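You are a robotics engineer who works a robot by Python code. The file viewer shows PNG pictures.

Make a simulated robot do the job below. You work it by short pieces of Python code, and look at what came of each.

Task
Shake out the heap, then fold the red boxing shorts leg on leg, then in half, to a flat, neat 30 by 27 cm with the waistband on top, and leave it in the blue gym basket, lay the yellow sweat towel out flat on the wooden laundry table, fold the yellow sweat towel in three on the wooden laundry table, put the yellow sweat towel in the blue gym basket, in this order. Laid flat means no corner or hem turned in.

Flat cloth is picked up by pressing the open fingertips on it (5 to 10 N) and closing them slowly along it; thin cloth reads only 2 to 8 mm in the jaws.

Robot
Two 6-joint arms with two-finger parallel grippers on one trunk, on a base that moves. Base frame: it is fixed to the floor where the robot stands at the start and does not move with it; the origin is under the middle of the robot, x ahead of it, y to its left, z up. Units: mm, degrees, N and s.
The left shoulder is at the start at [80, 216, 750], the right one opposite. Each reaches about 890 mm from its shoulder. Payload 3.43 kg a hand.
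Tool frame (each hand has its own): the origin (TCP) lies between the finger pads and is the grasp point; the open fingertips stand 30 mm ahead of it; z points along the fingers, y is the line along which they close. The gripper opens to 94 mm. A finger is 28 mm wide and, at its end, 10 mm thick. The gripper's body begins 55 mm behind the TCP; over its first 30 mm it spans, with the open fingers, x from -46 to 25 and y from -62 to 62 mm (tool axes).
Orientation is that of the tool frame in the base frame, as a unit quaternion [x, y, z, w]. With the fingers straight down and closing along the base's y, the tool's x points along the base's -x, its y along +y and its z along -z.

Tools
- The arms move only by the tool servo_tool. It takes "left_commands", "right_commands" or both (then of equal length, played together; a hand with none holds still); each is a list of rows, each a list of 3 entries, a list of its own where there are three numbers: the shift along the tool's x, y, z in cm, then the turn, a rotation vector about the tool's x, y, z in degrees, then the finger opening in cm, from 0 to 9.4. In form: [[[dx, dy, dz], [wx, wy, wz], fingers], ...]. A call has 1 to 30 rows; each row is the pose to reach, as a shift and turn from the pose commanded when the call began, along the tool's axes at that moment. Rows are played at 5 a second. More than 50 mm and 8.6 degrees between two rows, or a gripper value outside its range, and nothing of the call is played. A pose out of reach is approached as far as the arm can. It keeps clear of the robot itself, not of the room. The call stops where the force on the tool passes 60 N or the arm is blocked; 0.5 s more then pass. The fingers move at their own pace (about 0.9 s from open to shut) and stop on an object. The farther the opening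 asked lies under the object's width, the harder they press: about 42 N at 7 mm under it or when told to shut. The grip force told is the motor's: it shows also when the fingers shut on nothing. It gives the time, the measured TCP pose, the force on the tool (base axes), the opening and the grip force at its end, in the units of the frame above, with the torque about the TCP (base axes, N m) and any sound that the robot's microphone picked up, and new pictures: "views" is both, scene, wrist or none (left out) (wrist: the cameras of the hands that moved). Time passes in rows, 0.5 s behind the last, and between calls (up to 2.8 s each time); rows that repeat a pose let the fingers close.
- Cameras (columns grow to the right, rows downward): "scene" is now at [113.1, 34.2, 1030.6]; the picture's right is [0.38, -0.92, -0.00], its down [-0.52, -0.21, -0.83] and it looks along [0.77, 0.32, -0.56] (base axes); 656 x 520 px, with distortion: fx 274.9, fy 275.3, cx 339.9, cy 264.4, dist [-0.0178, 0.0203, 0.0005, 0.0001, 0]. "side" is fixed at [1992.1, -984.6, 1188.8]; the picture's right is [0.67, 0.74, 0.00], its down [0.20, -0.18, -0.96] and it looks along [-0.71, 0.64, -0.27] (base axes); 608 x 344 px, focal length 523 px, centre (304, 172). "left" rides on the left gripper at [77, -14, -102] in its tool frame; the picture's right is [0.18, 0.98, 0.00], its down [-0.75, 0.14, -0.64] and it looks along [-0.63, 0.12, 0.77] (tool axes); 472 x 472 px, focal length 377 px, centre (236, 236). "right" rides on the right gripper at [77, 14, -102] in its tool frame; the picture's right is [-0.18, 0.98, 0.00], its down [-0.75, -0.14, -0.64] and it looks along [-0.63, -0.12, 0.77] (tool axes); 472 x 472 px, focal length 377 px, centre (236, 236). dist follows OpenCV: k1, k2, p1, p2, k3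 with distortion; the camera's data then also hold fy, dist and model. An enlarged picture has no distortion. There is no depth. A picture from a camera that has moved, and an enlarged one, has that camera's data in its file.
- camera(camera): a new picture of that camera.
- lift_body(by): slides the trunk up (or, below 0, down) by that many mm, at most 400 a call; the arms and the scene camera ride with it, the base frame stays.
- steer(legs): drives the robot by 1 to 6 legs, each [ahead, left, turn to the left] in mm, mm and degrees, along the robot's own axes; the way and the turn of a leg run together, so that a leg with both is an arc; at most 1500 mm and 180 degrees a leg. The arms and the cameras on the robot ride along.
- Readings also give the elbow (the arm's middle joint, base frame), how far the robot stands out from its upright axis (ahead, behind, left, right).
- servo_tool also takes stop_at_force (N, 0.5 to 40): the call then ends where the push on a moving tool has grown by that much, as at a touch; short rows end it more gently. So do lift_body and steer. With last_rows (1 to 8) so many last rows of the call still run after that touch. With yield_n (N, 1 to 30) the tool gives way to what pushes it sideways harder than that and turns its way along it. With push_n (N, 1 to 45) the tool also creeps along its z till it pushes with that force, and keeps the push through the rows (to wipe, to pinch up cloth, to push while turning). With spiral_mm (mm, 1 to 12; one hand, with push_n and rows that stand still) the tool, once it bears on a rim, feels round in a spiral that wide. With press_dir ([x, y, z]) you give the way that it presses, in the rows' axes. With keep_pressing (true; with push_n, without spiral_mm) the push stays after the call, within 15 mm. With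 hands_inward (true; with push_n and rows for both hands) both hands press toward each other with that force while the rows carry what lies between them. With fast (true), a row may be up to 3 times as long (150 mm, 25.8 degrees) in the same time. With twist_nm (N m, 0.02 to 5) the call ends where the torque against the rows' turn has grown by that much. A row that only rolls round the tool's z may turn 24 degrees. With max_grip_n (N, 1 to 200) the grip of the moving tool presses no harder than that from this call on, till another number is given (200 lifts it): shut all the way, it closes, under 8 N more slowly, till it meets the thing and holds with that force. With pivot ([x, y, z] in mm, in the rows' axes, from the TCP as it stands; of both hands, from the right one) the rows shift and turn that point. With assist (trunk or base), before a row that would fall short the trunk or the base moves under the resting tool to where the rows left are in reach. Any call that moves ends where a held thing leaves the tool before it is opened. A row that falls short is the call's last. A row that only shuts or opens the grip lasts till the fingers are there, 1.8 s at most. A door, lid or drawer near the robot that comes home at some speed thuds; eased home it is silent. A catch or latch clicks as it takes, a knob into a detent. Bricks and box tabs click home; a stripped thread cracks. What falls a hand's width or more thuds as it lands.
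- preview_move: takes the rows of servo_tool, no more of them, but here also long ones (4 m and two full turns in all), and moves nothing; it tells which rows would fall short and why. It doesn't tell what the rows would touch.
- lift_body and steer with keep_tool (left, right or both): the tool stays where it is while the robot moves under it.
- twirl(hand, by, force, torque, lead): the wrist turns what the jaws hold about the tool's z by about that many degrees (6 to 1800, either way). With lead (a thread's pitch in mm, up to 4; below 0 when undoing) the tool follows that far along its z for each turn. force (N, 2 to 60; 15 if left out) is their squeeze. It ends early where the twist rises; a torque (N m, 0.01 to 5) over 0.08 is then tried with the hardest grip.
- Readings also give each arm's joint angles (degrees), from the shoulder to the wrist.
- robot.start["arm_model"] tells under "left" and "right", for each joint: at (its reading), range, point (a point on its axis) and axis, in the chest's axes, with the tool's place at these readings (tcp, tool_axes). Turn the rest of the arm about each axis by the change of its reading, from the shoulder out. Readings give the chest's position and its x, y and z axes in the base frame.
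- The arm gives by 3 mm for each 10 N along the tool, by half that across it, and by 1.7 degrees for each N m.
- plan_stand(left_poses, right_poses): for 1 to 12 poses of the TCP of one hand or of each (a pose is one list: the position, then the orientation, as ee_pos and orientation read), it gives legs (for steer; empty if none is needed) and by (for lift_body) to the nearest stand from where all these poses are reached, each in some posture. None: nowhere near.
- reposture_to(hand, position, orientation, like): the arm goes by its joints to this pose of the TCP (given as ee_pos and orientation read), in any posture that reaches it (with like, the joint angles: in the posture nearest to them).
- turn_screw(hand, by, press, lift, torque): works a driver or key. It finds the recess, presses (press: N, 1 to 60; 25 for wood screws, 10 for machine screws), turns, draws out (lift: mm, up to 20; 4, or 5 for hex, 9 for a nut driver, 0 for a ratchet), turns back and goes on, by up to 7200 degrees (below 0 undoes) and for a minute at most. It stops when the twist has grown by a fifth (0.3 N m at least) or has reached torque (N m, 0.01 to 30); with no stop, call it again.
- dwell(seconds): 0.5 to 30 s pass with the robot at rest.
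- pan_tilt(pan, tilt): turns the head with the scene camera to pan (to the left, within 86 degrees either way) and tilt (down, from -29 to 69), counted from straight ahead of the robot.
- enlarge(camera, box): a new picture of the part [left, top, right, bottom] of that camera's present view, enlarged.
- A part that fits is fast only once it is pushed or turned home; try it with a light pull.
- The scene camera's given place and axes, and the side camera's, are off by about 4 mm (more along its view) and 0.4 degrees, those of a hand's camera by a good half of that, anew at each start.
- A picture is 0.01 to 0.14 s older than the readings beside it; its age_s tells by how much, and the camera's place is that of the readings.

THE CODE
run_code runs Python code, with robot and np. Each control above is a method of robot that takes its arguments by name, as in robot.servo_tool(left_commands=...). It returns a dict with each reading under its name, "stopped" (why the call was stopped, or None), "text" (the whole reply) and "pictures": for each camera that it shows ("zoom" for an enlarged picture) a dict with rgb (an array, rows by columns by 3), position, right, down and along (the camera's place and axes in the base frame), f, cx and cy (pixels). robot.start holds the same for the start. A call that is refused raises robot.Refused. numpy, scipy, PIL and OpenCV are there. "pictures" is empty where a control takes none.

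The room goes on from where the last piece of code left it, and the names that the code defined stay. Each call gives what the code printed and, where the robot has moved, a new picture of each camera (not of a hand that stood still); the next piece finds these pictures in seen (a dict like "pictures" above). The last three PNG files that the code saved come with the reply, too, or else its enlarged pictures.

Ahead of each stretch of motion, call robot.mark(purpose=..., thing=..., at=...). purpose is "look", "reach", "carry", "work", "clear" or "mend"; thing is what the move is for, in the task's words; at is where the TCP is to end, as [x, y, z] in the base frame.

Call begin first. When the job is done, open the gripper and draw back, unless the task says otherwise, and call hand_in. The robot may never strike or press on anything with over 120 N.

Request:
begin()

```text
The code runs in /workdir/runs/start0.
t: 0.0
left_ee_pos: [452.1, 216.3, 262.7]
left_orientation: [0.001, 1.0, 0.001, 0.001]
left_wrist_force: [0.0, 0.0, 0.0]
left_wrist_torque: [0.0, 0.0, 0.0]
left_grip_width: 94.0
left_grip_force: 0.0
left_joint angles: [0.1, 3.9, 0.0, 106.7, -0.1, -110.5, -0.2]
left_elbow: [141.0, 216.0, 391.0]
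right_ee_pos: [682.6, -215.7, 1029.2]
right_orientation: [0.0, 0.969, 0.0, 0.247]
right_wrist_force: [0.0, 0.0, 0.0]
right_wrist_torque: [0.0, 0.0, 0.0]
right_grip_width: 94.0
right_grip_force: 0.0
right_joint angles: [0.0, 122.3, 0.0, 21.5, 0.0, -115.1, 0.0]
right_elbow: [367.0, -216.0, 975.0]
trunk travel left (down, up): [-82.0, 758.0]
robot x, y, heading: [1.5, -3.0, 0.1]
stands out: [710.0, 380.0, 380.0, 330.0]
chest position: [0.2, 0.0, 749.9]
chest axes: [[1.0, 0.0, -0.0003], [0.0, 1.0, 0.0], [0.0003, 0.0, 1.0]]
head pan, tilt: [22.4, 34.1]
at 0 s; pictures: scene, right, left, side
```

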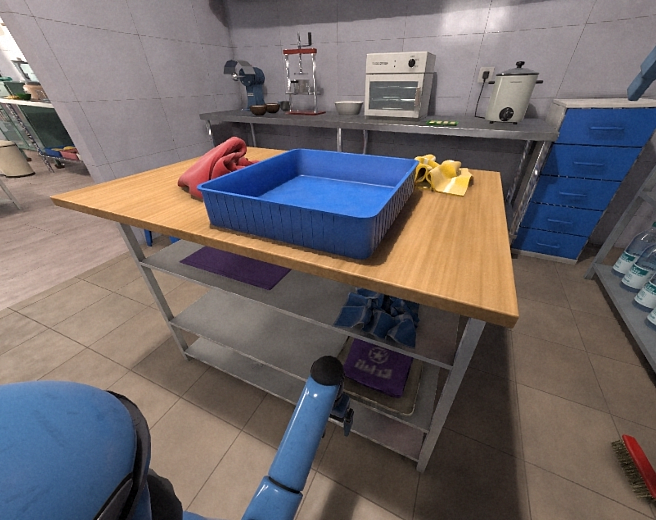

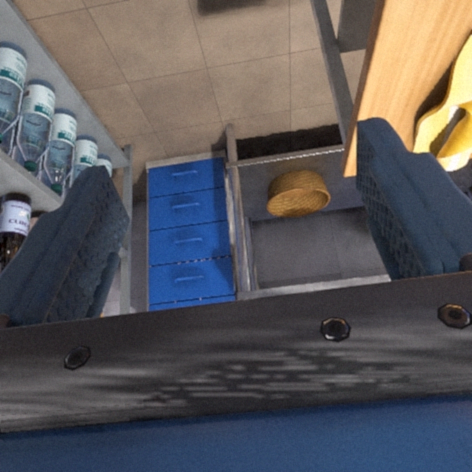

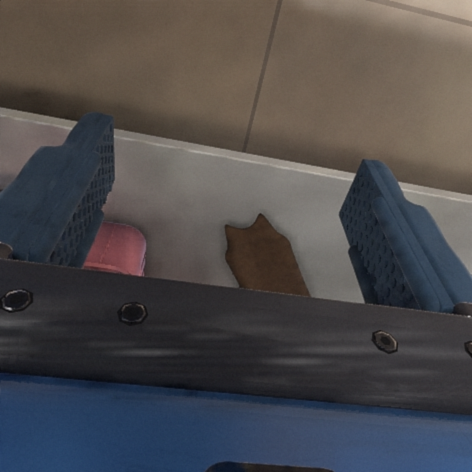

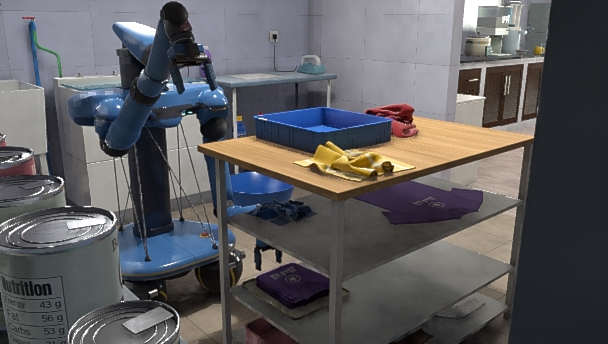

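```python
import json
print({k:(v if k not in('pictures','text') else None) for k,v in robot.start.items()})
for c,p in robot.start['pictures'].items():
    print(c,{k:v for k,v in p.items() if k!='rgb'})
r=robot.enlarge(camera='scene',box=[40,110,330,290])
r=robot.enlarge(camera='scene',box=[300,110,560,340])
r=robot.enlarge(camera='side',box=[180,80,550,220])
print(r['text'])
print(dir(robot))
```

```text
{'stopped': None, 'text': None, 't': 0.0, 'left_ee_pos': [452.1, 216.3, 262.7], 'left_orientation': [0.001, 1.0, 0.001, 0.001], 'left_wrist_force': [0.0, 0.0, 0.0], 'left_wrist_torque': [0.0, 0.0, 0.0], 'left_grip_width': 94.0, 'left_grip_force': 0.0, 'left_joint angles': [0.1, 3.9, 0.0, 106.7, -0.1, -110.5, -0.2], 'left_elbow': [141.0, 216.0, 391.0], 'right_ee_pos': [682.6, -215.7, 1029.2], 'right_orientation': [0.0, 0.969, 0.0, 0.247], 'right_wrist_force': [0.0, 0.0, 0.0], 'right_wrist_torque': [0.0, 0.0, 0.0], 'right_grip_width': 94.0, 'right_grip_force': 0.0, 'right_joint angles': [0.0, 122.3, 0.0, 21.5, 0.0, -115.1, 0.0], 'right_elbow': [367.0, -216.0, 975.0], 'trunk travel left (down, up)': [-82.0, 758.0], 'robot x, y, heading': [1.5, -3.0, 0.1], 'stands out': [710.0, 380.0, 380.0, 330.0], 'chest position': [0.2, 0.0, 749.9], 'chest axes': [[1.0, 0.0, -0.0003], [0.0, 1.0, 0.0], [0.0003, 0.0, 1.0]], 'head pan, tilt': [22.4, 34.1], 'pictures': None, 'arm_model': {'left': {'at': [0.07, 3.87, 0.0, 106.71, -0.08, -110.47, -0.21], 'range': [[-107.0, 107.0], [-66.0, 124.0], [0.0, 0.0], [2.0, 147.0], [-164.0, 164.0], [-115.0, 115.0], [-172.0, 172.0]], 'point': [[79.8, 215.6, 102.1], [79.8, 215.6, 0.2], [87.2, 215.6, -108.3], [141.3, 215.7, -358.9], [249.4, 215.8, -357.8], [451.5, 216.1, -281.8], [451.7, 216.1, -351.8]], 'axis': [[-0.0003, 0.0, 1.0], [0.0011, -1.0, 0.0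], [0.0, 0.0, 0.0], [0.0011, -1.0, 0.0], [-0.9361, -0.0011, -0.3517], [0.0016, -1.0, -0.0013], [-0.0022, -0.0013, 1.0]], 'slides': [False, False, False, False, False, False, False], 'tcp': [452.0, 216.3, -486.8], 'tool_axes': [[-1.0, 0.0021, -0.0022], [0.0021, 1.0, 0.0014], [0.0022, 0.0013, -1.0]]}, 'right': {'at': [0.0, 122.3, 0.0, 21.5, -0.02, -115.14, 0.0], 'range': [[-107.0, 107.0], [-66.0, 124.0], [0.0, 0.0], [2.0, 147.0], [-164.0, 164.0], [-115.0, 115.0], [-172.0, 172.0]], 'point': [[79.8, -215.6, 102.1], [79.8, -215.6, 0.2], [171.7, -215.6, 58.4], [366.3, -215.7, 225.3], [456.2, -215.7, 285.4], [583.7, -215.7, 459.7], [617.3, -215.7, 398.3]], 'axis': [[0.0003, 0.0, -1.0], [-0.0001, -1.0, 0.0], [0.0, 0.0, 0.0], [-0.0001, -1.0, 0.0], [0.5904, 0.0, 0.8071], [-0.0003, -1.0, 0.0002], [0.4798, -0.0003, -0.8774]], 'slides': [False, False, False, False, False, False, False], 'tcp': [682.0, -215.7, 279.8], 'tool_axes': [[-0.8774, 0.0002, -0.4798], [0.0003, 1.0, -0.0002], [0.4798, -0.0003, -0.8774]]}}}
scene {'position': array([ 113.1,   34.2, 1030.6]), 'right': array([ 3.819e-01, -9.242e-01, -1.000e-04]), 'down': array([-0.5185, -0.2141, -0.8278]), 'along': array([ 0.7651,  0.3162, -0.561 ]), 'f': 274.9, 'cx': 339.9, 'cy': 264.4, 'fy': 275.3, 'dist': array([-0.0178,  0.0203,  0.0005,  0.0001,  0.    ]), 'model': 'radial', 'age_s': 0.033}
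right {'position': array([ 566.9, -202.1, 1082.2]), 'right': array([0.162 , 0.9829, 0.0877]), 'down': array([ 0.3539, -0.1409,  0.9246]), 'along': array([ 0.9212, -0.1187, -0.3707]), 'f': 377.2, 'cx': 236.0, 'cy': 236.0, 'age_s': 0.033}
left {'position': array([375. , 201.6, 365.2]), 'right': array([-1.820e-01,  9.833e-01,  8.000e-04]), 'down': array([0.7531, 0.1389, 0.6431]), 'along': array([ 0.6322,  0.1177, -0.7658]), 'f': 377.2, 'cx': 236.0, 'cy': 236.0, 'age_s': 0.021}
side {'position': array([1992.1, -984.6, 1188.8]), 'right': array([0.6697, 0.7426, 0.    ]), 'down': array([ 0.2017, -0.1819, -0.9624]), 'along': array([-0.7147,  0.6445, -0.2717]), 'f': 522.8, 'cx': 304.0, 'cy': 172.0, 'age_s': 0.095}
1.64 times; it has an f, cx and cy of its own
['Refused', '__class__', '__delattr__', '__dict__', '__dir__', '__doc__', '__eq__', '__firstlineno__', '__format__', '__ge__', '__getattr__', '__getattribute__', '__getstate__', '__gt__', '__hash__', '__init__', '__init_subclass__', '__le__', '__lt__', '__module__', '__ne__', '__new__', '__reduce__', '__reduce_ex__', '__repr__', '__setattr__', '__sizeof__', '__static_attributes__', '__str__', '__subclasshook__', '__weakref__', '_answer', '_n', 'start']
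at 0 s; pictures: 002_zoom.png, 003_zoom.png, 004_zoom.png
```

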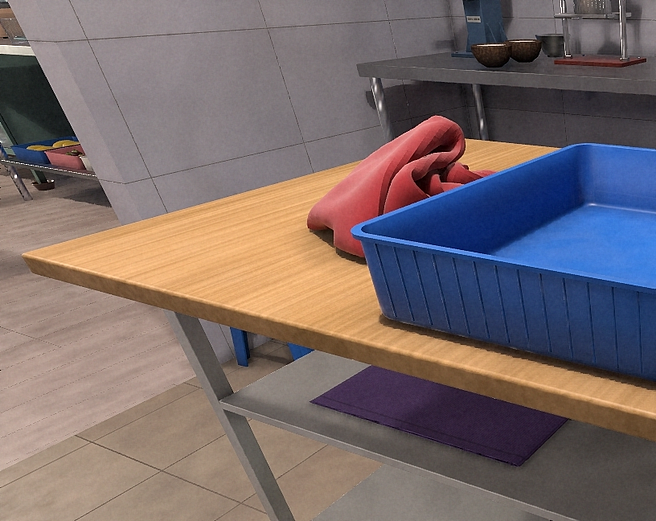

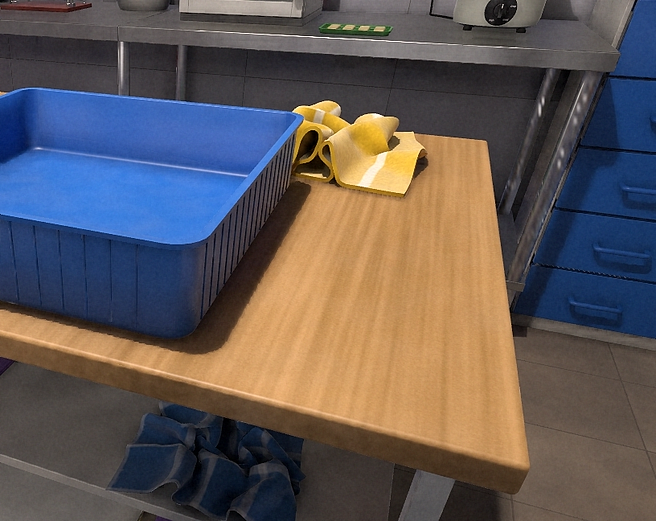

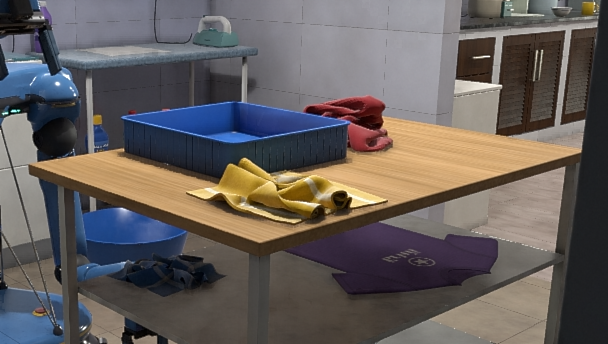

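```python
import cv2, os
from PIL import Image, ImageDraw
from scipy.spatial.transform import Rotation as Rot, Slerp
np.set_printoptions(precision=1,suppress=True,linewidth=160)
def ray(p,u,v):
    fy=p.get('fy',p['f'])
    if p.get('dist') is not None and np.any(np.array(p['dist'])!=0):
        K=np.array([[p['f'],0,p['cx']],[0,fy,p['cy']],[0,0,1.]])
        x,y=cv2.undistortPoints(np.array([[[u,v]]],float),K,np.array(p['dist'],float))[0,0]
    else: x,y=(u-p['cx'])/p['f'],(v-p['cy'])/fy
    d=np.array(p['along'])+x*np.array(p['right'])+y*np.array(p['down'])
    return np.array(p['position'],float),d/np.linalg.norm(d)
def onz(p,u,v,z):
    o,d=ray(p,u,v); return o+d*(z-o[2])/d[2]
def tri(*obs):
    A=np.zeros((3,3));b=np.zeros(3);rs=[ray(*o) for o in obs]
    for o,d in rs:
        M=np.eye(3)-np.outer(d,d);A+=M;b+=M@o
    X=np.linalg.solve(A,b)
    return X,[round(float(np.linalg.norm(np.cross(X-o,d))),1) for o,d in rs]
def proj(p,X):
    X=np.atleast_2d(np.array(X,float))-np.array(p['position'])
    z=X@np.array(p['along']);x=X@np.array(p['right'])/z;y=X@np.array(p['down'])/z
    if p.get('dist') is not None:
        k1,k2,p1,p2,k3=p['dist'];r2=x*x+y*y;k=1+k1*r2+k2*r2*r2+k3*r2**3
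        x,y=x*k+2*p1*x*y+p2*(r2+2*x*x),y*k+p1*(r2+2*y*y)+2*p2*x*y
    return np.stack([p['cx']+p['f']*x,p['cy']+p.get('fy',p['f'])*y],1)
S0=robot.start['pictures']['scene'];D0=robot.start['pictures']['side']
for n,a,b in [('nr',(518.5,316),(198,146)),('fr',(500,171),(340,195)),('bask nr',(374,217),(255,116)),('bask fr',(419,161),(391,120)),('bask nl',(196,186),(326,107))]:
    print(n,tri((S0,*a),(D0,*b)))
for z in (760,780,800):
    print(z,[onz(S0,*a,z) for a in [(51,197),(518.5,316),(500,171)]],[onz(D0,*a,z) for a in [(198,146),(340,195),(535,137)]])
def save(p,name,s=2):
    im=Image.fromarray(p['rgb']);im=im.resize((int(im.width*s),int(im.height*s)),Image.LANCZOS);im.save(name)
save(S0,'a.png');save(D0,'b.png')
```

```text
nr (array([432.2, -76.3, 782.8]), [3.1, 3.1])
fr (array([1142.6,  -99.3,  784.3]), [0.2, 0.2])
bask nr (array([481.6, 134.6, 865.4]), [6.2, 6.2])
bask fr (array([1051.6,  167.7,  870.5]), [60.4, 60.4])
bask nl (array([488.5, 489.6, 863.8]), [3.9, 3.9])
760 [array([ 484.4, 1039.9,  760. ]), array([459.3, -89.1, 760. ]), array([1243.8, -112.6,  760. ])] [array([343.6, -21.1, 760. ]), array([1091.3,  -45.7,  760. ]), array([1097.8, 1052.7,  760. ])]
780 [array([457. , 965.5, 780. ]), array([433.7, -80. , 780. ]), array([1160.2, -101.7,  780. ])] [array([420.5, -66. , 780. ]), array([1133.3,  -89.5,  780. ]), array([1139.5,  957.7,  780. ])]
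800 [array([429.5, 891.2, 800. ]), array([408.1, -70.9, 800. ]), array([1076.6,  -90.9,  800. ])] [array([ 497.4, -110.9,  800. ]), array([1175.3, -133.3,  800. ]), array([1181.2,  862.7,  800. ])]
at 0 s; pictures: a.png, b.png
```

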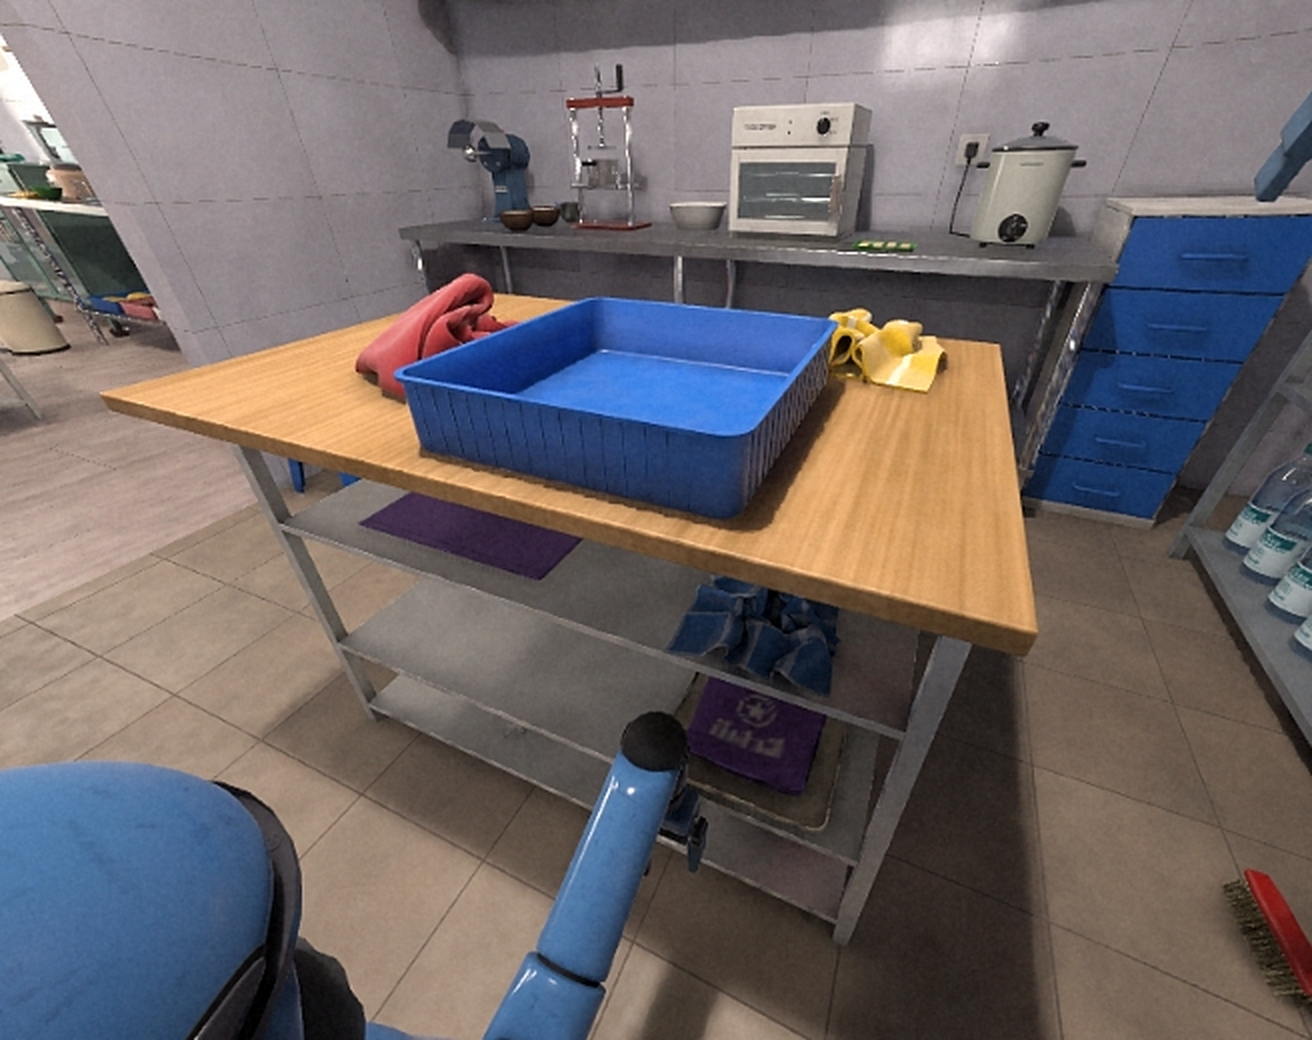

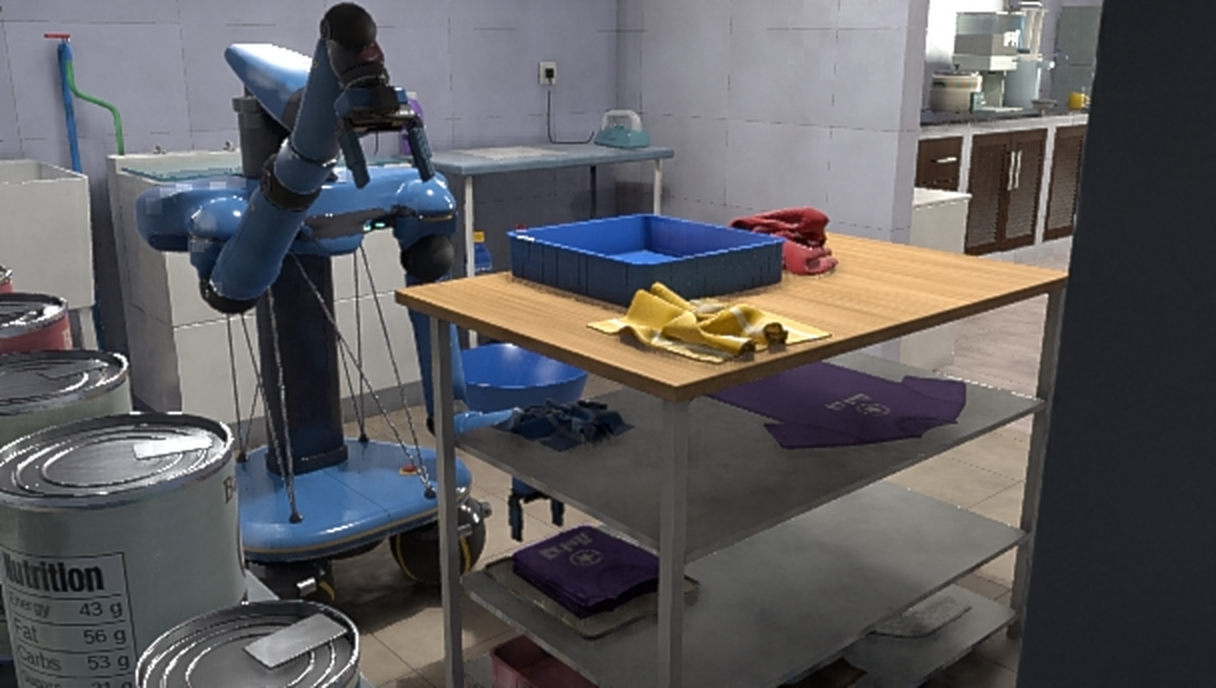

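```python
print('leg nr foot',onz(S0,421,472,0),'leg nl foot',onz(S0,188,360,0))
def onx(p,u,v,x):
    o,d=ray(p,u,v); return o+d*(x-o[0])/d[0]
for n,a,b in [('sh1',(452,367),(226,221)),('sh2',(430,434),(229,290))]:
    print(n,tri((S0,*a),(D0,*b)))
for a in [(452,367),(430,434),(141,262),(170,322),(186,352)]:
    print(a,onx(S0,*a,465))
print('basket',[onz(S0,*a,865) for a in [(374,217),(419,161),(296,149),(196,186)]],[onz(D0,*a,865) for a in [(254,116),(320,133),(392,120),(325,107)]])
print('shorts',[onz(S0,*a,785) for a in [(178,187),(200,200)]],[onz(D0,*a,785) for a in [(418,133),(405,137)]])
print('towel',[onz(D0,*a,785) for a in [(293,163),(358,181),(416,168)]],[onz(S0,*a,785) for a in [(464,196),(473,181),(430,190)]])
r=robot.enlarge(camera='scene',box=[170,125,290,215])
r=robot.enlarge(camera='side',box=[345,90,445,150])
r=robot.enlarge(camera='side',box=[285,125,425,195])
```

```text
leg nr foot [535.6 -68.9   0. ] leg nl foot [565.3 949.4   0. ]
sh1 (array([536.9, -44.5, 526.8]), [4.1, 4.1])
sh2 (array([529.8, -45.1, 255.8]), [8.5, 8.5])
(452, 367) [465.  -34.4 609.6]
(430, 434) [465.  -39.8 368.9]
(141, 262) [465.  741.4 635. ]
(170, 322) [465.  743.  414.2]
(186, 352) [465.  735.5 276.4]
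basket [array([470.1, 128.6, 865. ]), array([825.3, 120.7, 865. ]), array([830.7, 465.6, 865. ]), array([477.3, 475.3, 865. ])] [array([455.1, 154.1, 865. ]), array([843.3, 118.1, 865. ]), array([847.5, 464.6, 865. ]), array([473.9, 499.6, 865. ])]
shorts [array([628.1, 727.7, 785. ]), array([576.8, 596.4, 785. ])] [array([813. , 671.8, 785. ]), array([825.5, 574.2, 785. ])]
towel [array([833.1,  15.7, 785. ]), array([1092.7,   21.3,  785. ]), array([1117.1,  245.1,  785. ])] [array([852.5,   0.2, 785. ]), array([993.7, -19.7, 785. ]), array([865.4,  85.6, 785. ])]
at 0 s; pictures: 005_zoom.png, 006_zoom.png, 007_zoom.png
```

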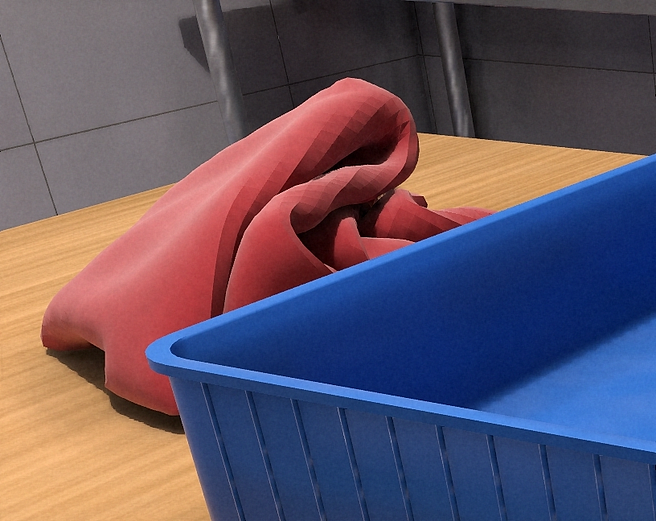

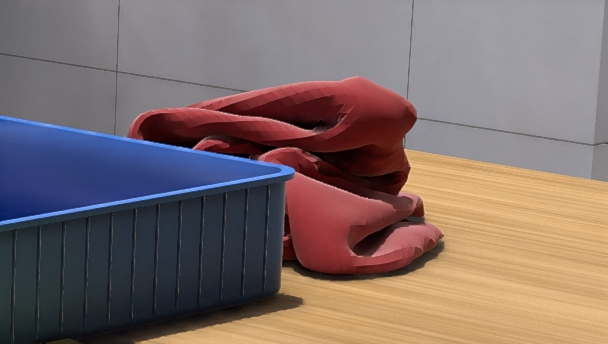

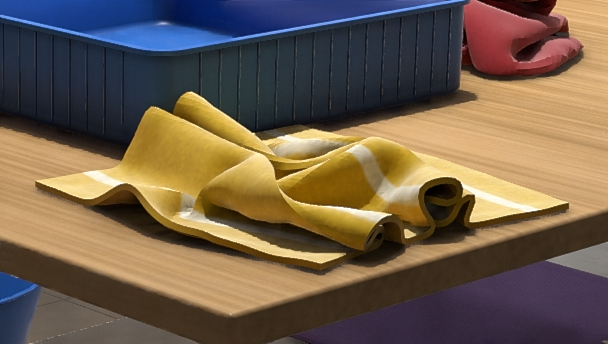

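```python
from scipy.optimize import least_squares
ST={'r':robot.start}
def upd(r):
    if 'left_ee_pos' in r: ST['r']=r
    return r
def pose(h):
    r=ST['r'];return np.array(r[h+'_ee_pos'],float),Rot.from_quat(r[h+'_orientation'])
def show(r=None):
    r=r or ST['r']
    print('t',r['t'],'stopped',r['stopped'],'base',r.get('robot x, y, heading'),'chest',r.get('chest position'))
    for h in('left','right'):
        R=Rot.from_quat(r[h+'_orientation']).as_matrix()
        print(' ',h,r[h+'_ee_pos'],'z',np.round(R[:,2],2).tolist(),'y',np.round(R[:,1],2).tolist(),'F',r[h+'_wrist_force'],'grip',r[h+'_grip_width'],r[h+'_grip_force'],'q',r[h+'_joint angles'])
DOWN=Rot.from_quat([0,1,0,0])
def ori(yaw=0,tilt=0,tdir=None):
    # fingers down, turned by yaw about vertical (closing line = base y at yaw 0), then fingertips tilted by tilt towards heading tdir
    R=Rot.from_euler('z',yaw,degrees=True)*DOWN
    if tilt:
        a=np.radians(yaw if tdir is None else tdir)
        R=Rot.from_rotvec(np.radians(tilt)*np.array([np.sin(a),-np.cos(a),0]))*R
    return R
def build(L=None,Rr=None,step=45,astep=8,ns=None):
    # L,Rr: lists of (pos,R,grip mm) ; None entries keep the former value
    paths={h:w for h,w in(('left',L),('right',Rr)) if w}
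    full={};
    for h,w in paths.items():
        p,R=pose(h);g=GR[h];f=[(p,R,g)]
        for e in w:
            p=p if e[0] is None else np.array(e[0],float);R=R if e[1] is None else e[1];g=g if e[2] is None else e[2]
            f.append((p,R,g))
        full[h]=f
    n=len(next(iter(full.values())));assert all(len(f)==n for f in full.values())
    rows={h:[] for h in full};ab={h:[] for h in full}
    for i in range(1,n):
        st=step[i-1] if isinstance(step,(list,tuple)) else step
        k=max(1,max(int(np.ceil(max(np.linalg.norm(f[i][0]-f[i-1][0])/st,np.degrees((f[i][1]*f[i-1][1].inv()).magnitude())/astep)-1e-6)) for f in full.values()))
        if ns and ns[i-1]: k=max(k,ns[i-1])
        for h,f in full.items():
            p0,R0,_=f[0];dv=(f[i][1]*f[i-1][1].inv()).as_rotvec()
            for j in range(1,k+1):
                s=j/k;p=f[i-1][0]+s*(f[i][0]-f[i-1][0]);R=Rot.from_rotvec(dv*s)*f[i-1][1];g=f[i-1][2]+s*(f[i][2]-f[i-1][2])
                rows[h].append([(R0.inv().apply(p-p0)/10).round(3).tolist(),np.degrees((R0.inv()*R).as_rotvec()).round(3).tolist(),round(float(np.clip(g,0,94))/10,3)])
                ab[h].append((p,R,g))
    return rows,ab
GR={'left':94.,'right':94.}
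def prev(L=None,Rr=None,**k):
    rows,ab=build(L,Rr,**k)
    print('rows',len(next(iter(rows.values()))))
    if len(next(iter(rows.values())))>30: rows={h:v[::-1][::int(np.ceil(len(v)/30))][::-1] for h,v in rows.items()}
    print(robot.preview_move(**{h+'_commands':v for h,v in rows.items()})['text'])
def go(L=None,Rr=None,step=45,astep=8,ns=None,quiet=False,**kw):
    rows,ab=build(L,Rr,step,astep,ns)
    n=len(next(iter(rows.values())))
    if n>30:
        m=int(np.ceil(n/np.ceil(n/30)))
        for i in range(0,n,m):
            r=go(*[ab[h][i:i+m] if h in ab else None for h in('left','right')],step=149 if kw.get('fast') else 49.9,astep=25 if kw.get('fast') else 8.55,quiet=True,**kw)
            if r['stopped']:break
        if not quiet: show(r)
        return r
    r=upd(robot.servo_tool(**{h+'_commands':v for h,v in rows.items()},**kw))
    for h in ab: GR[h]=ab[h][-1][2]
    if not quiet: show(r)
    for l in r['text'].split('\n'):
        if any(w in l for w in('short','sound','reach','stopp','left the','block')): print('  >>',l)
    return r
AM=robot.start['arm_model']
def fk(h,q,full=False):
    m=AM[h];Rt=np.eye(3);t=np.zeros(3);pts=[]
    for i in range(7):
        pts.append(Rt@np.array(m['point'][i])+t)
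        if i==2: continue
        a=np.array(m['axis'][i]);Ri=Rot.from_rotvec(a/np.linalg.norm(a)*np.radians(q[i]-m['at'][i])).as_matrix();pi=np.array(m['point'][i])
        t=Rt@(pi-Ri@pi)+t;Rt=Rt@Ri
    p=Rt@np.array(m['tcp'])+t;R=Rt@np.array(m['tool_axes']).T
    return (p,R,pts) if full else (p,R)
def ik(h,p,R,chest,head=0,q0=None):
    Rh=Rot.from_euler('z',head,degrees=True)
    pl=Rh.inv().apply(np.array(p,float)-np.array(chest));Rl=(Rh.inv()*R).as_matrix()
    idx=[0,1,3,4,5,6];rg=np.array(AM[h]['range'])[idx]
    def f(x):
        q=np.zeros(7);q[idx]=x;pp,RR=fk(h,q)
        return np.r_[pp-pl,300*Rot.from_matrix(RR@Rl.T).as_rotvec()]
    x0=np.array([0,30,70,0,-90,0.]) if q0 is None else np.clip(np.array(q0,float)[idx],rg[:,0]+.1,rg[:,1]-.1)
    s=least_squares(f,x0,bounds=(rg[:,0],rg[:,1]));q=np.zeros(7);q[idx]=s.x
    return q,float(np.linalg.norm(s.fun))
print(ori(0,30).as_matrix())
for z in (1200,1300,1400):
    print(z,[(x,round(ik('left',[x,216,815],ori(),[0,0,z])[1])) for x in range(300,850,50)])
    print(z,[(x,round(ik('left',[x,216,815],ori(0,30),[0,0,z])[1])) for x in range(300,950,50)])
prev([([300,440,320],ori(45),None)])
```

```text
[[-0.9  0.   0.5]
 [ 0.   1.   0. ]
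 [-0.5  0.  -0.9]]
1200 [(300, 49), (350, 56), (400, 58), (450, 55), (500, 46), (550, 30), (600, 8), (650, 0), (700, 0), (750, 8), (800, 49)]
1200 [(300, 29), (350, 1), (400, 0), (450, 0), (500, 0), (550, 0), (600, 0), (650, 0), (700, 0), (750, 0), (800, 0), (850, 14), (900, 58)]
1300 [(300, 0), (350, 0), (400, 0), (450, 0), (500, 0), (550, 0), (600, 0), (650, 0), (700, 0), (750, 36), (800, 76)]
1300 [(300, 0), (350, 0), (400, 0), (450, 0), (500, 0), (550, 0), (600, 0), (650, 0), (700, 0), (750, 0), (800, 6), (850, 48), (900, 91)]
1400 [(300, 0), (350, 0), (400, 0), (450, 0), (500, 0), (550, 0), (600, 0), (650, 1), (700, 38), (750, 75), (800, 113)]
1400 [(300, 0), (350, 0), (400, 0), (450, 0), (500, 0), (550, 0), (600, 0), (650, 0), (700, 0), (750, 14), (800, 54), (850, 94), (900, 135)]
rows 7
left hand would fall short: row 4, 5, 6, 7 (row 4: joint 5 at its end (1 is at the shoulder); short by 40.0 mm and 6.0 degrees; the last pose is in reach with the trunk moved by 50.0 mm; with assist the robot looks for a place from which the rows are in reach)
at 0 s; pictures: scene, side
```

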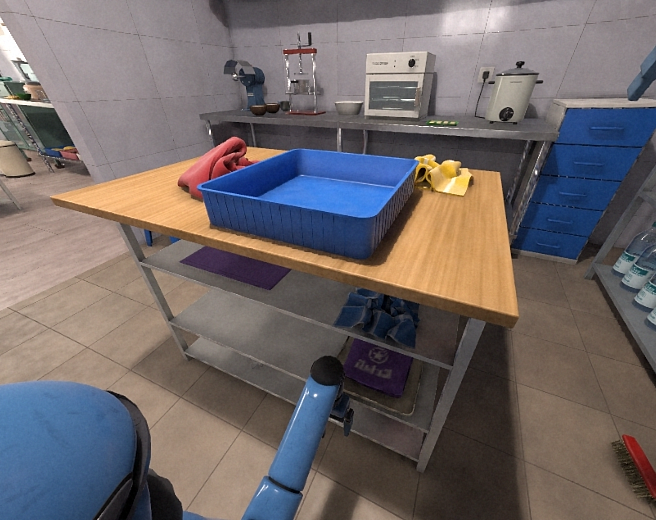

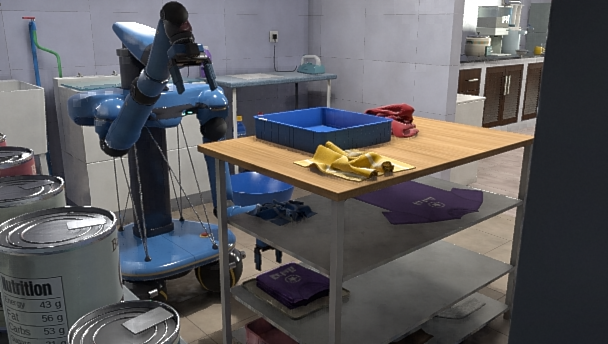

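```python
print(onz(S0,588,277,0),onz(S0,655,352,0),onz(S0,630,470,0),onz(S0,149,245,0))
for d in (2800,3000,3200,3400):
    o,dd=ray(D0,262,185);print(o+dd*d)
prev([([340,400,300],ori(30,15),None),([280,520,400],ori(50,35),None)],[([620,-260,800],ori(-8,35),None),([480,-320,480],ori(-15,35),None)])
r=robot.enlarge(camera='side',box=[100,50,360,320])
```

```text
[1983.4 -875.     0. ] [1412.7 -964.7    0. ] [ 804.4 -667.     0. ] [1212.4 2037.     0. ]
[-138.1  634.6  363.9]
[-290.3  750.2  305. ]
[-442.5  865.9  246.1]
[-594.6  981.5  187.2]
rows 14
right hand would fall short: row 1, 2, 3, 4, 5, 6, 7, 8, 9, 10, 11, 12, 13, 14 (row 1: joint 2, 5 at its end (1 is at the shoulder); short by 40.0 mm and 2.0 degrees; another posture of the arm reaches the last pose; with assist the robot looks for a place from which the rows are in reach)
at 0 s; pictures: scene, side, 011_zoom.png
```

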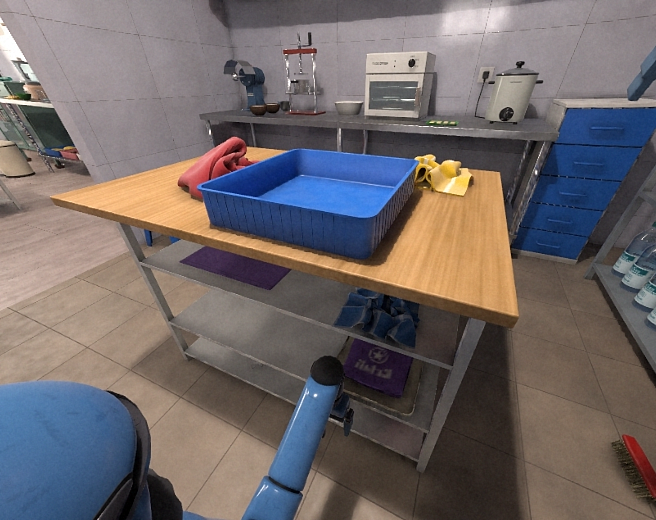

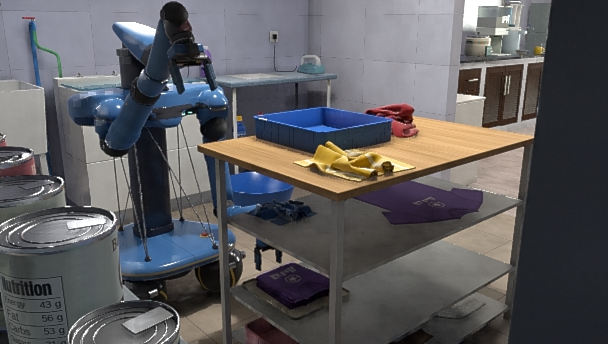

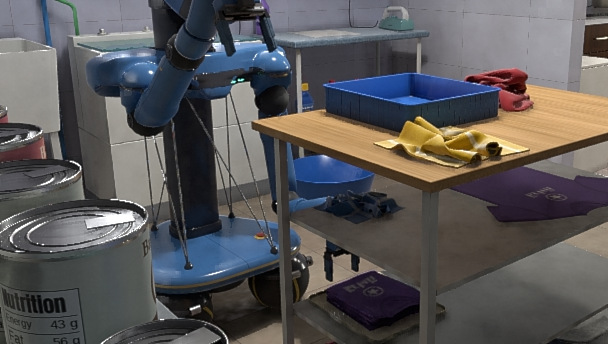

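```python
def chest():
    r=ST['r'];return np.array(r['chest position'],float),r['robot x, y, heading'][2]
def cfr():
    r=ST['r'];return np.array(r['chest position'],float),Rot.from_matrix(np.array(r['chest axes']).T)
def jpath(h,p,R,n=8,g=None,verbose=True):
    c,hd=chest();q0=np.array(ST['r'][h+'_joint angles']);q1,e=ik(h,p,R,c,hd,q0)
    if verbose:print(h,'q1',q1,'err',round(e,1))
    Rh=Rot.from_euler('z',hd,degrees=True);out=[]
    pm,Rm=pose(h);p0,R0=fk(h,q0);off=pm-(Rh.apply(p0)+c)
    for i in range(1,n+1):
        s=i/n;pp,RR=fk(h,q0+(q1-q0)*s)
        out.append((Rh.apply(pp)+c+off*(1-s),Rh*Rot.from_matrix(RR),None if g is None else GR[h]+(g-GR[h])*s))
    out[-1]=(np.array(p,float),R,out[-1][2])
    return out
Lp=jpath('left',[280,520,400],ori(50,35),16);Rp=jpath('right',[480,-320,460],ori(-15,38),16)
for a,b in zip(Lp,Rp):print(a[0],b[0])
prev(Lp,Rp,step=49)
```

```text
left q1 [ 59.7  -8.2   0.  139.5   5.6 -96.7  -7.4] err 0.0
right q1 [  14.6    4.4    0.   138.3   -0.3 -104.7    0.3] err 0.0
[452.4 239.4 269.1] [ 711.2 -225.7  991.4]
[451.2 262.5 275.8] [ 734.4 -236.4  950.5]
[448.3 285.6 282.8] [ 751.8 -247.7  907.2]
[443.8 308.4 290.2] [ 763.3 -259.1  862.3]
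[437.7 330.8 297.8] [ 768.7 -270.5  816.5]
[430.  352.8 305.8] [ 767.9 -281.4  770.6]
[420.8 374.1 314. ] [ 760.9 -291.7  725.3]
[410.1 394.7 322.5] [ 748.  -301.1  681.4]
[398.  414.5 331.3] [ 729.3 -309.2  639.7]
[384.5 433.3 340.3] [ 705.3 -316.   600.9]
[369.7 451.  349.7] [ 676.4 -321.1  565.5]
[353.7 467.5 359.3] [ 643.2 -324.6  534.3]
[336.7 482.8 369.1] [ 606.3 -326.2  507.7]
[318.6 496.7 379.2] [ 566.3 -326.   486.3]
[299.7 509.1 389.5] [ 523.9 -323.9  470.3]
[280. 520. 400.] [ 480. -320.  460.]
rows 16
every row is in reach
at 0 s; pictures: scene, side
```

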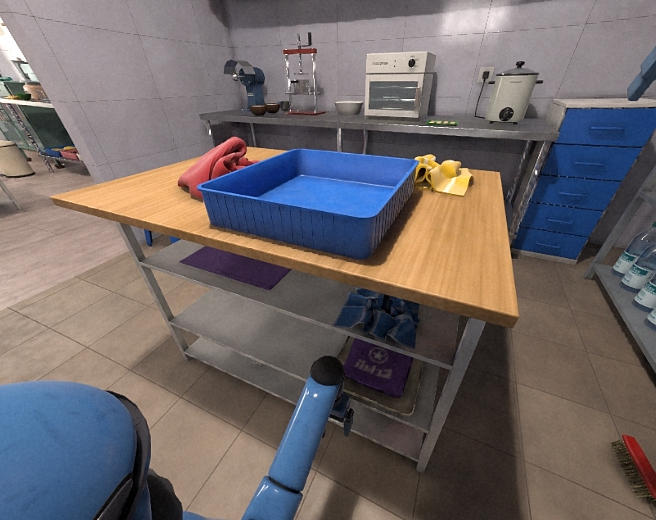

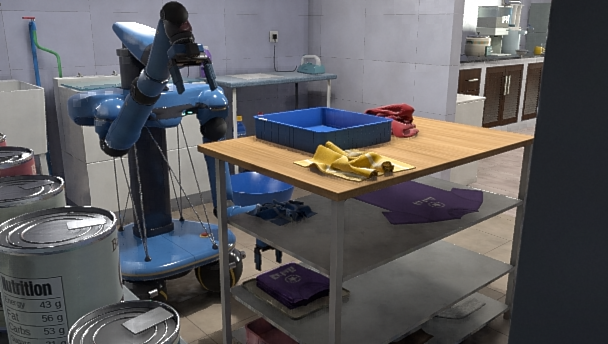

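```python
robot.mark(purpose='reach',thing='red boxing shorts',at=[280,520,950])
r=go(Lp,Rp,step=49)
r=upd(robot.lift_body(by=400));r=upd(robot.lift_body(by=160));show()
S1=robot.camera(camera='scene')['pictures']['scene']
save(S1,'a.png')
robot.mark(purpose='look',thing='floor beside the wooden laundry table',at=[280,520,960])
r=upd(robot.pan_tilt(pan=70,tilt=52));S2=r['pictures']['scene']
save(S2,'b.png')
```

```text
t 3.8 stopped None base [1.6, -3.0, 0.1] chest [0.3, 0.0, 750.0]
  left [279.7, 520.0, 399.9] z [0.37, 0.44, -0.82] y [-0.76, 0.65, -0.0] F [0.8, -2.7, -0.6] grip 94.0 0.0 q [60.2, -8.2, 0.0, 139.5, 6.1, -96.8, -7.9]
  right [480.4, -320.4, 460.0] z [0.6, -0.16, -0.79] y [0.26, 0.97, -0.0] F [0.0, -0.1, -0.9] grip 94.0 0.0 q [14.5, 4.5, 0.0, 138.2, -0.3, -104.5, 0.4]
t 11.6 stopped the arm was blocked (head on something outside, right, 1.54 m up); the commanded pose is now the measured one base [1.4, -3.1, 0.1] chest [0.6, 0.4, 1113.1]
  left [280.5, 519.9, 768.7] z [0.37, 0.44, -0.82] y [-0.76, 0.65, 0.0] F [0.4, -2.2, 0.4] grip 94.0 0.1 q [60.0, -7.5, 0.0, 140.2, 5.9, -98.1, -7.6]
  right [481.2, -320.8, 828.7] z [0.6, -0.16, -0.79] y [0.26, 0.97, -0.0] F [0.5, -1.5, -2.3] grip 94.0 0.1 q [14.6, 5.4, 0.0, 138.5, -0.3, -105.7, 0.3]
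at 13 s; hardest press of base, trunk or arm so far: 62 N; pictures: scene, right, left, side, a.png, b.png
```

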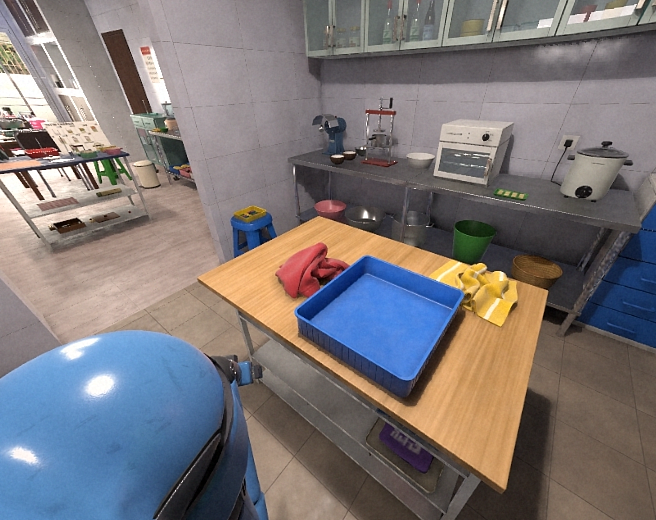

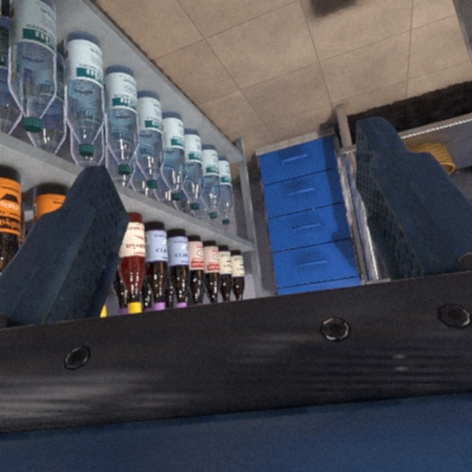

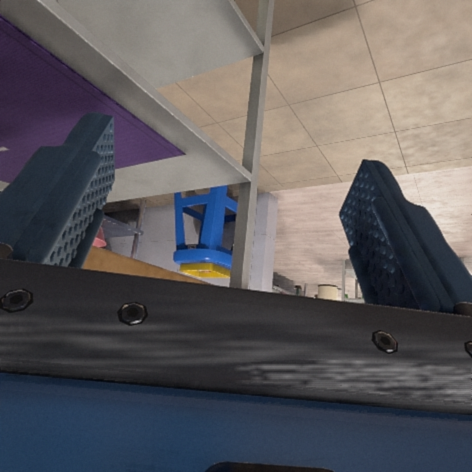

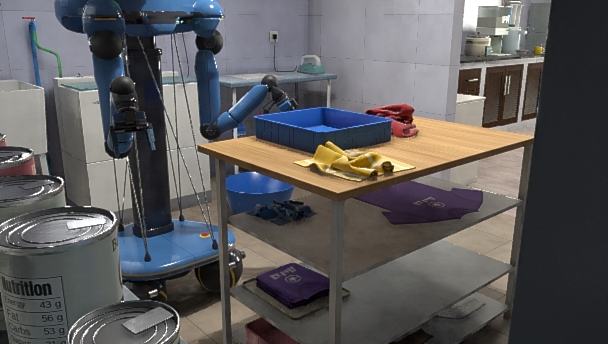

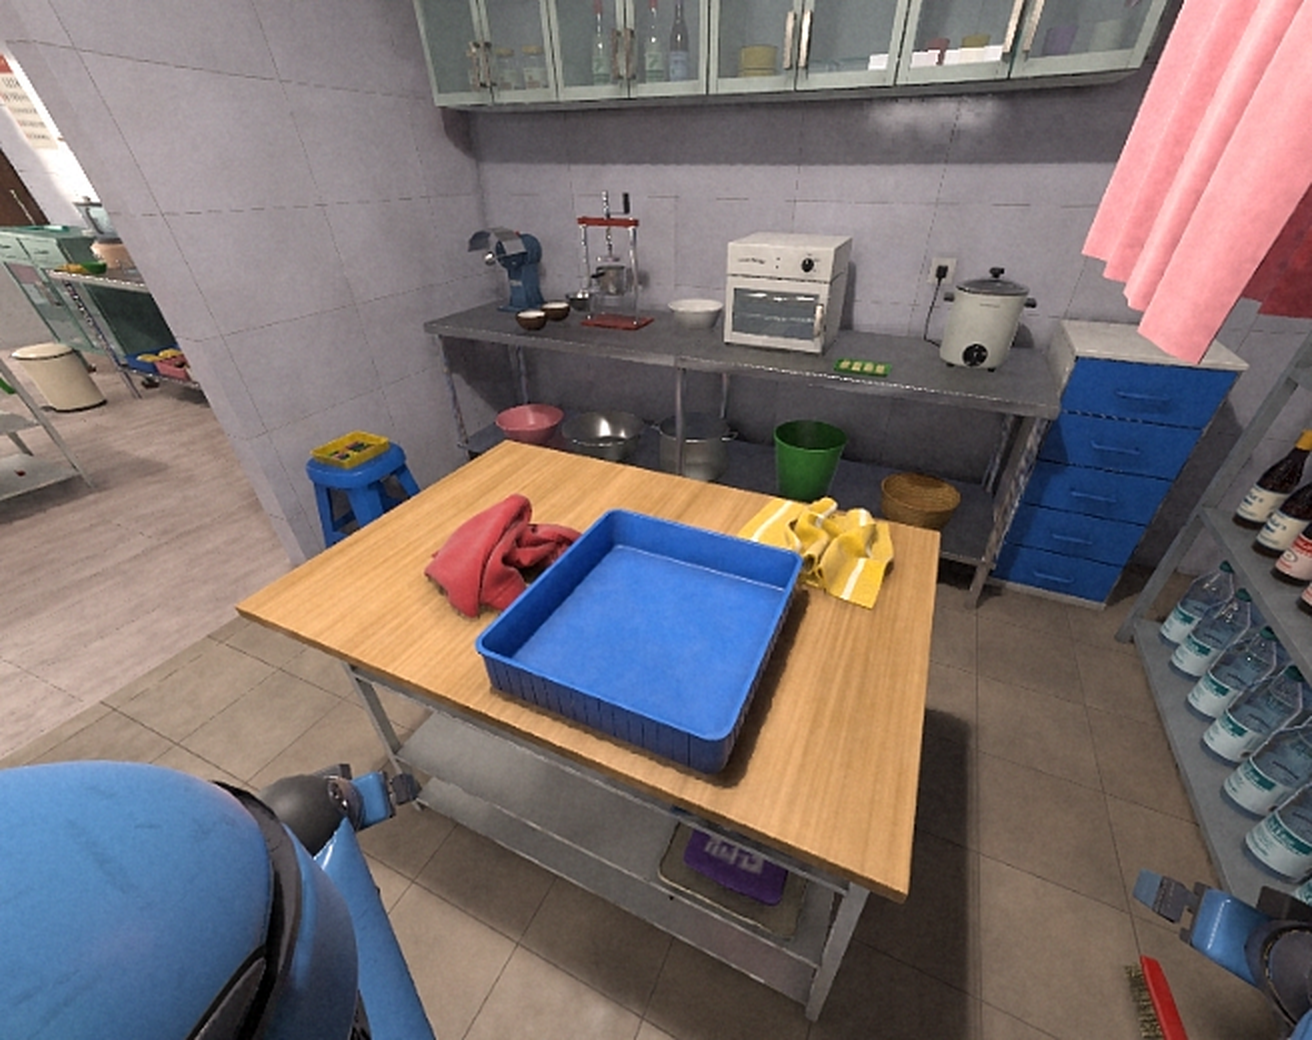

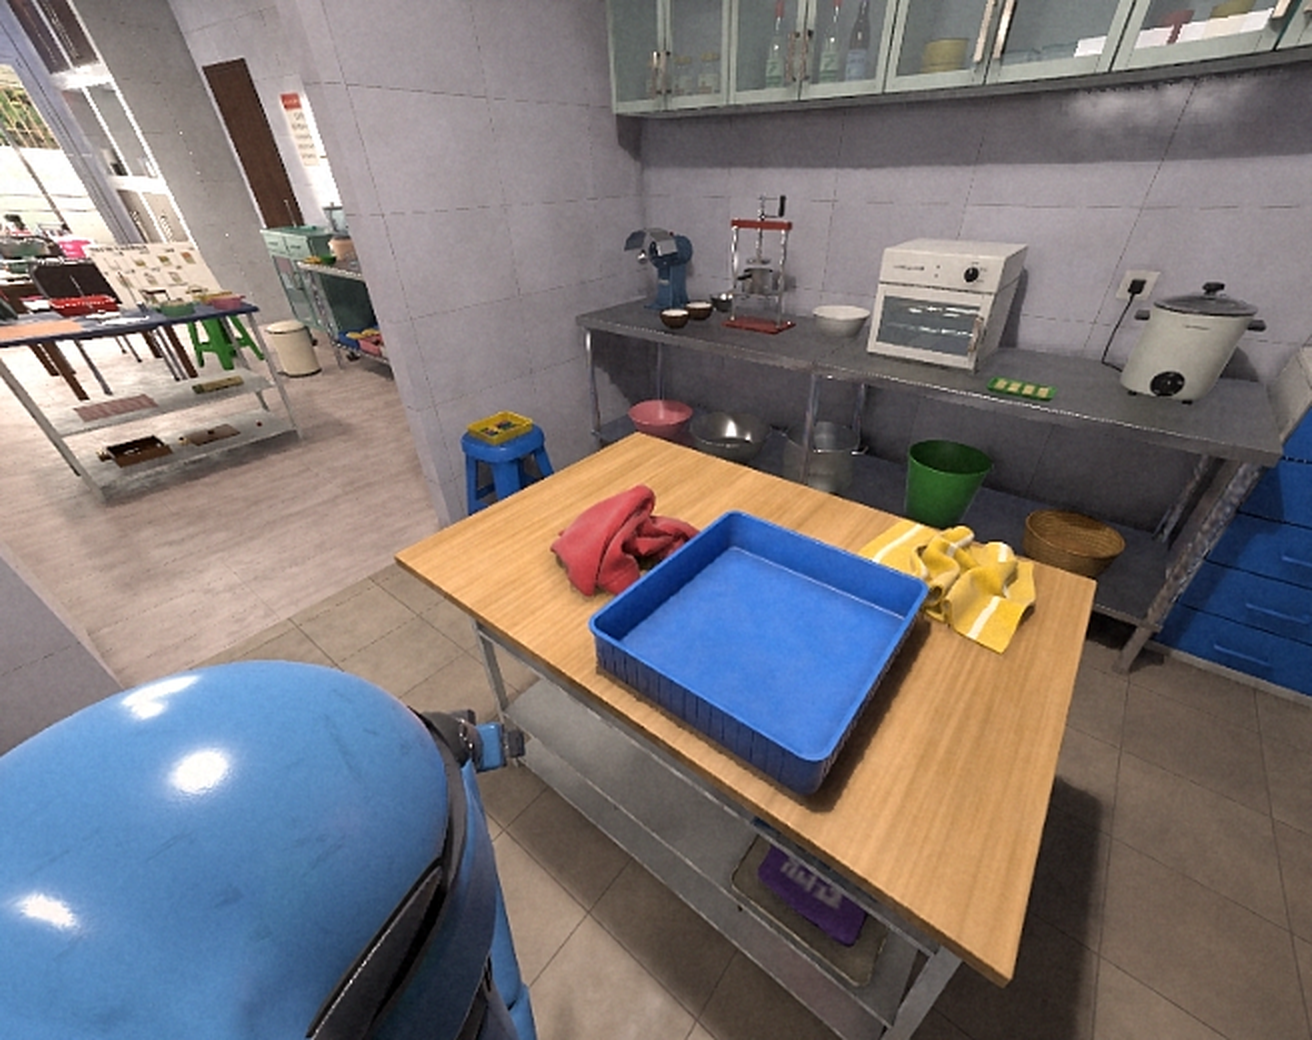

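```python
print(ST['r']['text'])
print({k:v for k,v in S1.items() if k!='rgb'});print({k:v for k,v in S2.items() if k!='rgb'})
r=robot.enlarge(camera='side',box=[40,0,300,140])
```

```text
t: 12.7
left_ee_pos: [285.1, 516.4, 768.6]
left_orientation: [-0.4, 0.866, 0.129, 0.271]
left_wrist_force: [1.1, -2.4, -0.3]
left_wrist_torque: [-0.1, -0.02, 0.13]
left_grip_width: 94.0
left_grip_force: 0.1
left_joint angles: [59.9, -7.4, 0.0, 140.3, 5.9, -98.2, -7.6]
left_elbow: [77.0, 206.0, 748.0]
right_ee_pos: [486.3, -324.7, 825.0]
right_orientation: [0.125, 0.938, -0.041, 0.321]
right_wrist_force: [0.2, -0.7, -1.7]
right_wrist_torque: [-0.02, -0.03, 0.26]
right_grip_width: 94.0
right_grip_force: 0.0
right_joint angles: [14.6, 5.5, 0.0, 138.5, -0.3, -106.0, 0.3]
right_elbow: [151.0, -235.0, 755.0]
the head leant on something, up to 67 N
trunk travel left (down, up): [-443.0, 397.0]
robot x, y, heading: [3.6, 0.2, 0.2]
stands out: [530.0, 370.0, 580.0, 390.0]
chest position: [6.7, -4.5, 1111.6]
chest axes: [[1.0, 0.0002, -0.005], [-0.0002, 1.0, 0.0032], [0.005, -0.0032, 1.0]]
head pan, tilt: [35.3, 33.8]
hardest press of base, trunk or arm so far: 62 N
stops so far: 3
stopped: the robot was blocked; the commanded pose is now the measured one
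{'position': array([ 113.6,   34.7, 1393.7]), 'right': array([ 0.4, -0.9,  0. ]), 'down': array([-0.5, -0.2, -0.8]), 'along': array([ 0.8,  0.3, -0.6]), 'f': 274.9, 'cx': 339.9, 'cy': 264.4, 'fy': 275.3, 'dist': array([-0.,  0.,  0.,  0.,  0.]), 'model': 'radial', 'age_s': 0.048}
{'position': array([ 111.4,   46.5, 1392.5]), 'right': array([ 0.6, -0.8, -0. ]), 'down': array([-0.5, -0.3, -0.8]), 'along': array([ 0.7,  0.5, -0.6]), 'f': 274.9, 'cx': 339.9, 'cy': 264.4, 'fy': 275.3, 'dist': array([-0.,  0.,  0.,  0.,  0.]), 'model': 'radial', 'age_s': 0.042}
at 13 s; hardest press of base, trunk or arm so far: 62 N; pictures: 021_zoom.png
```

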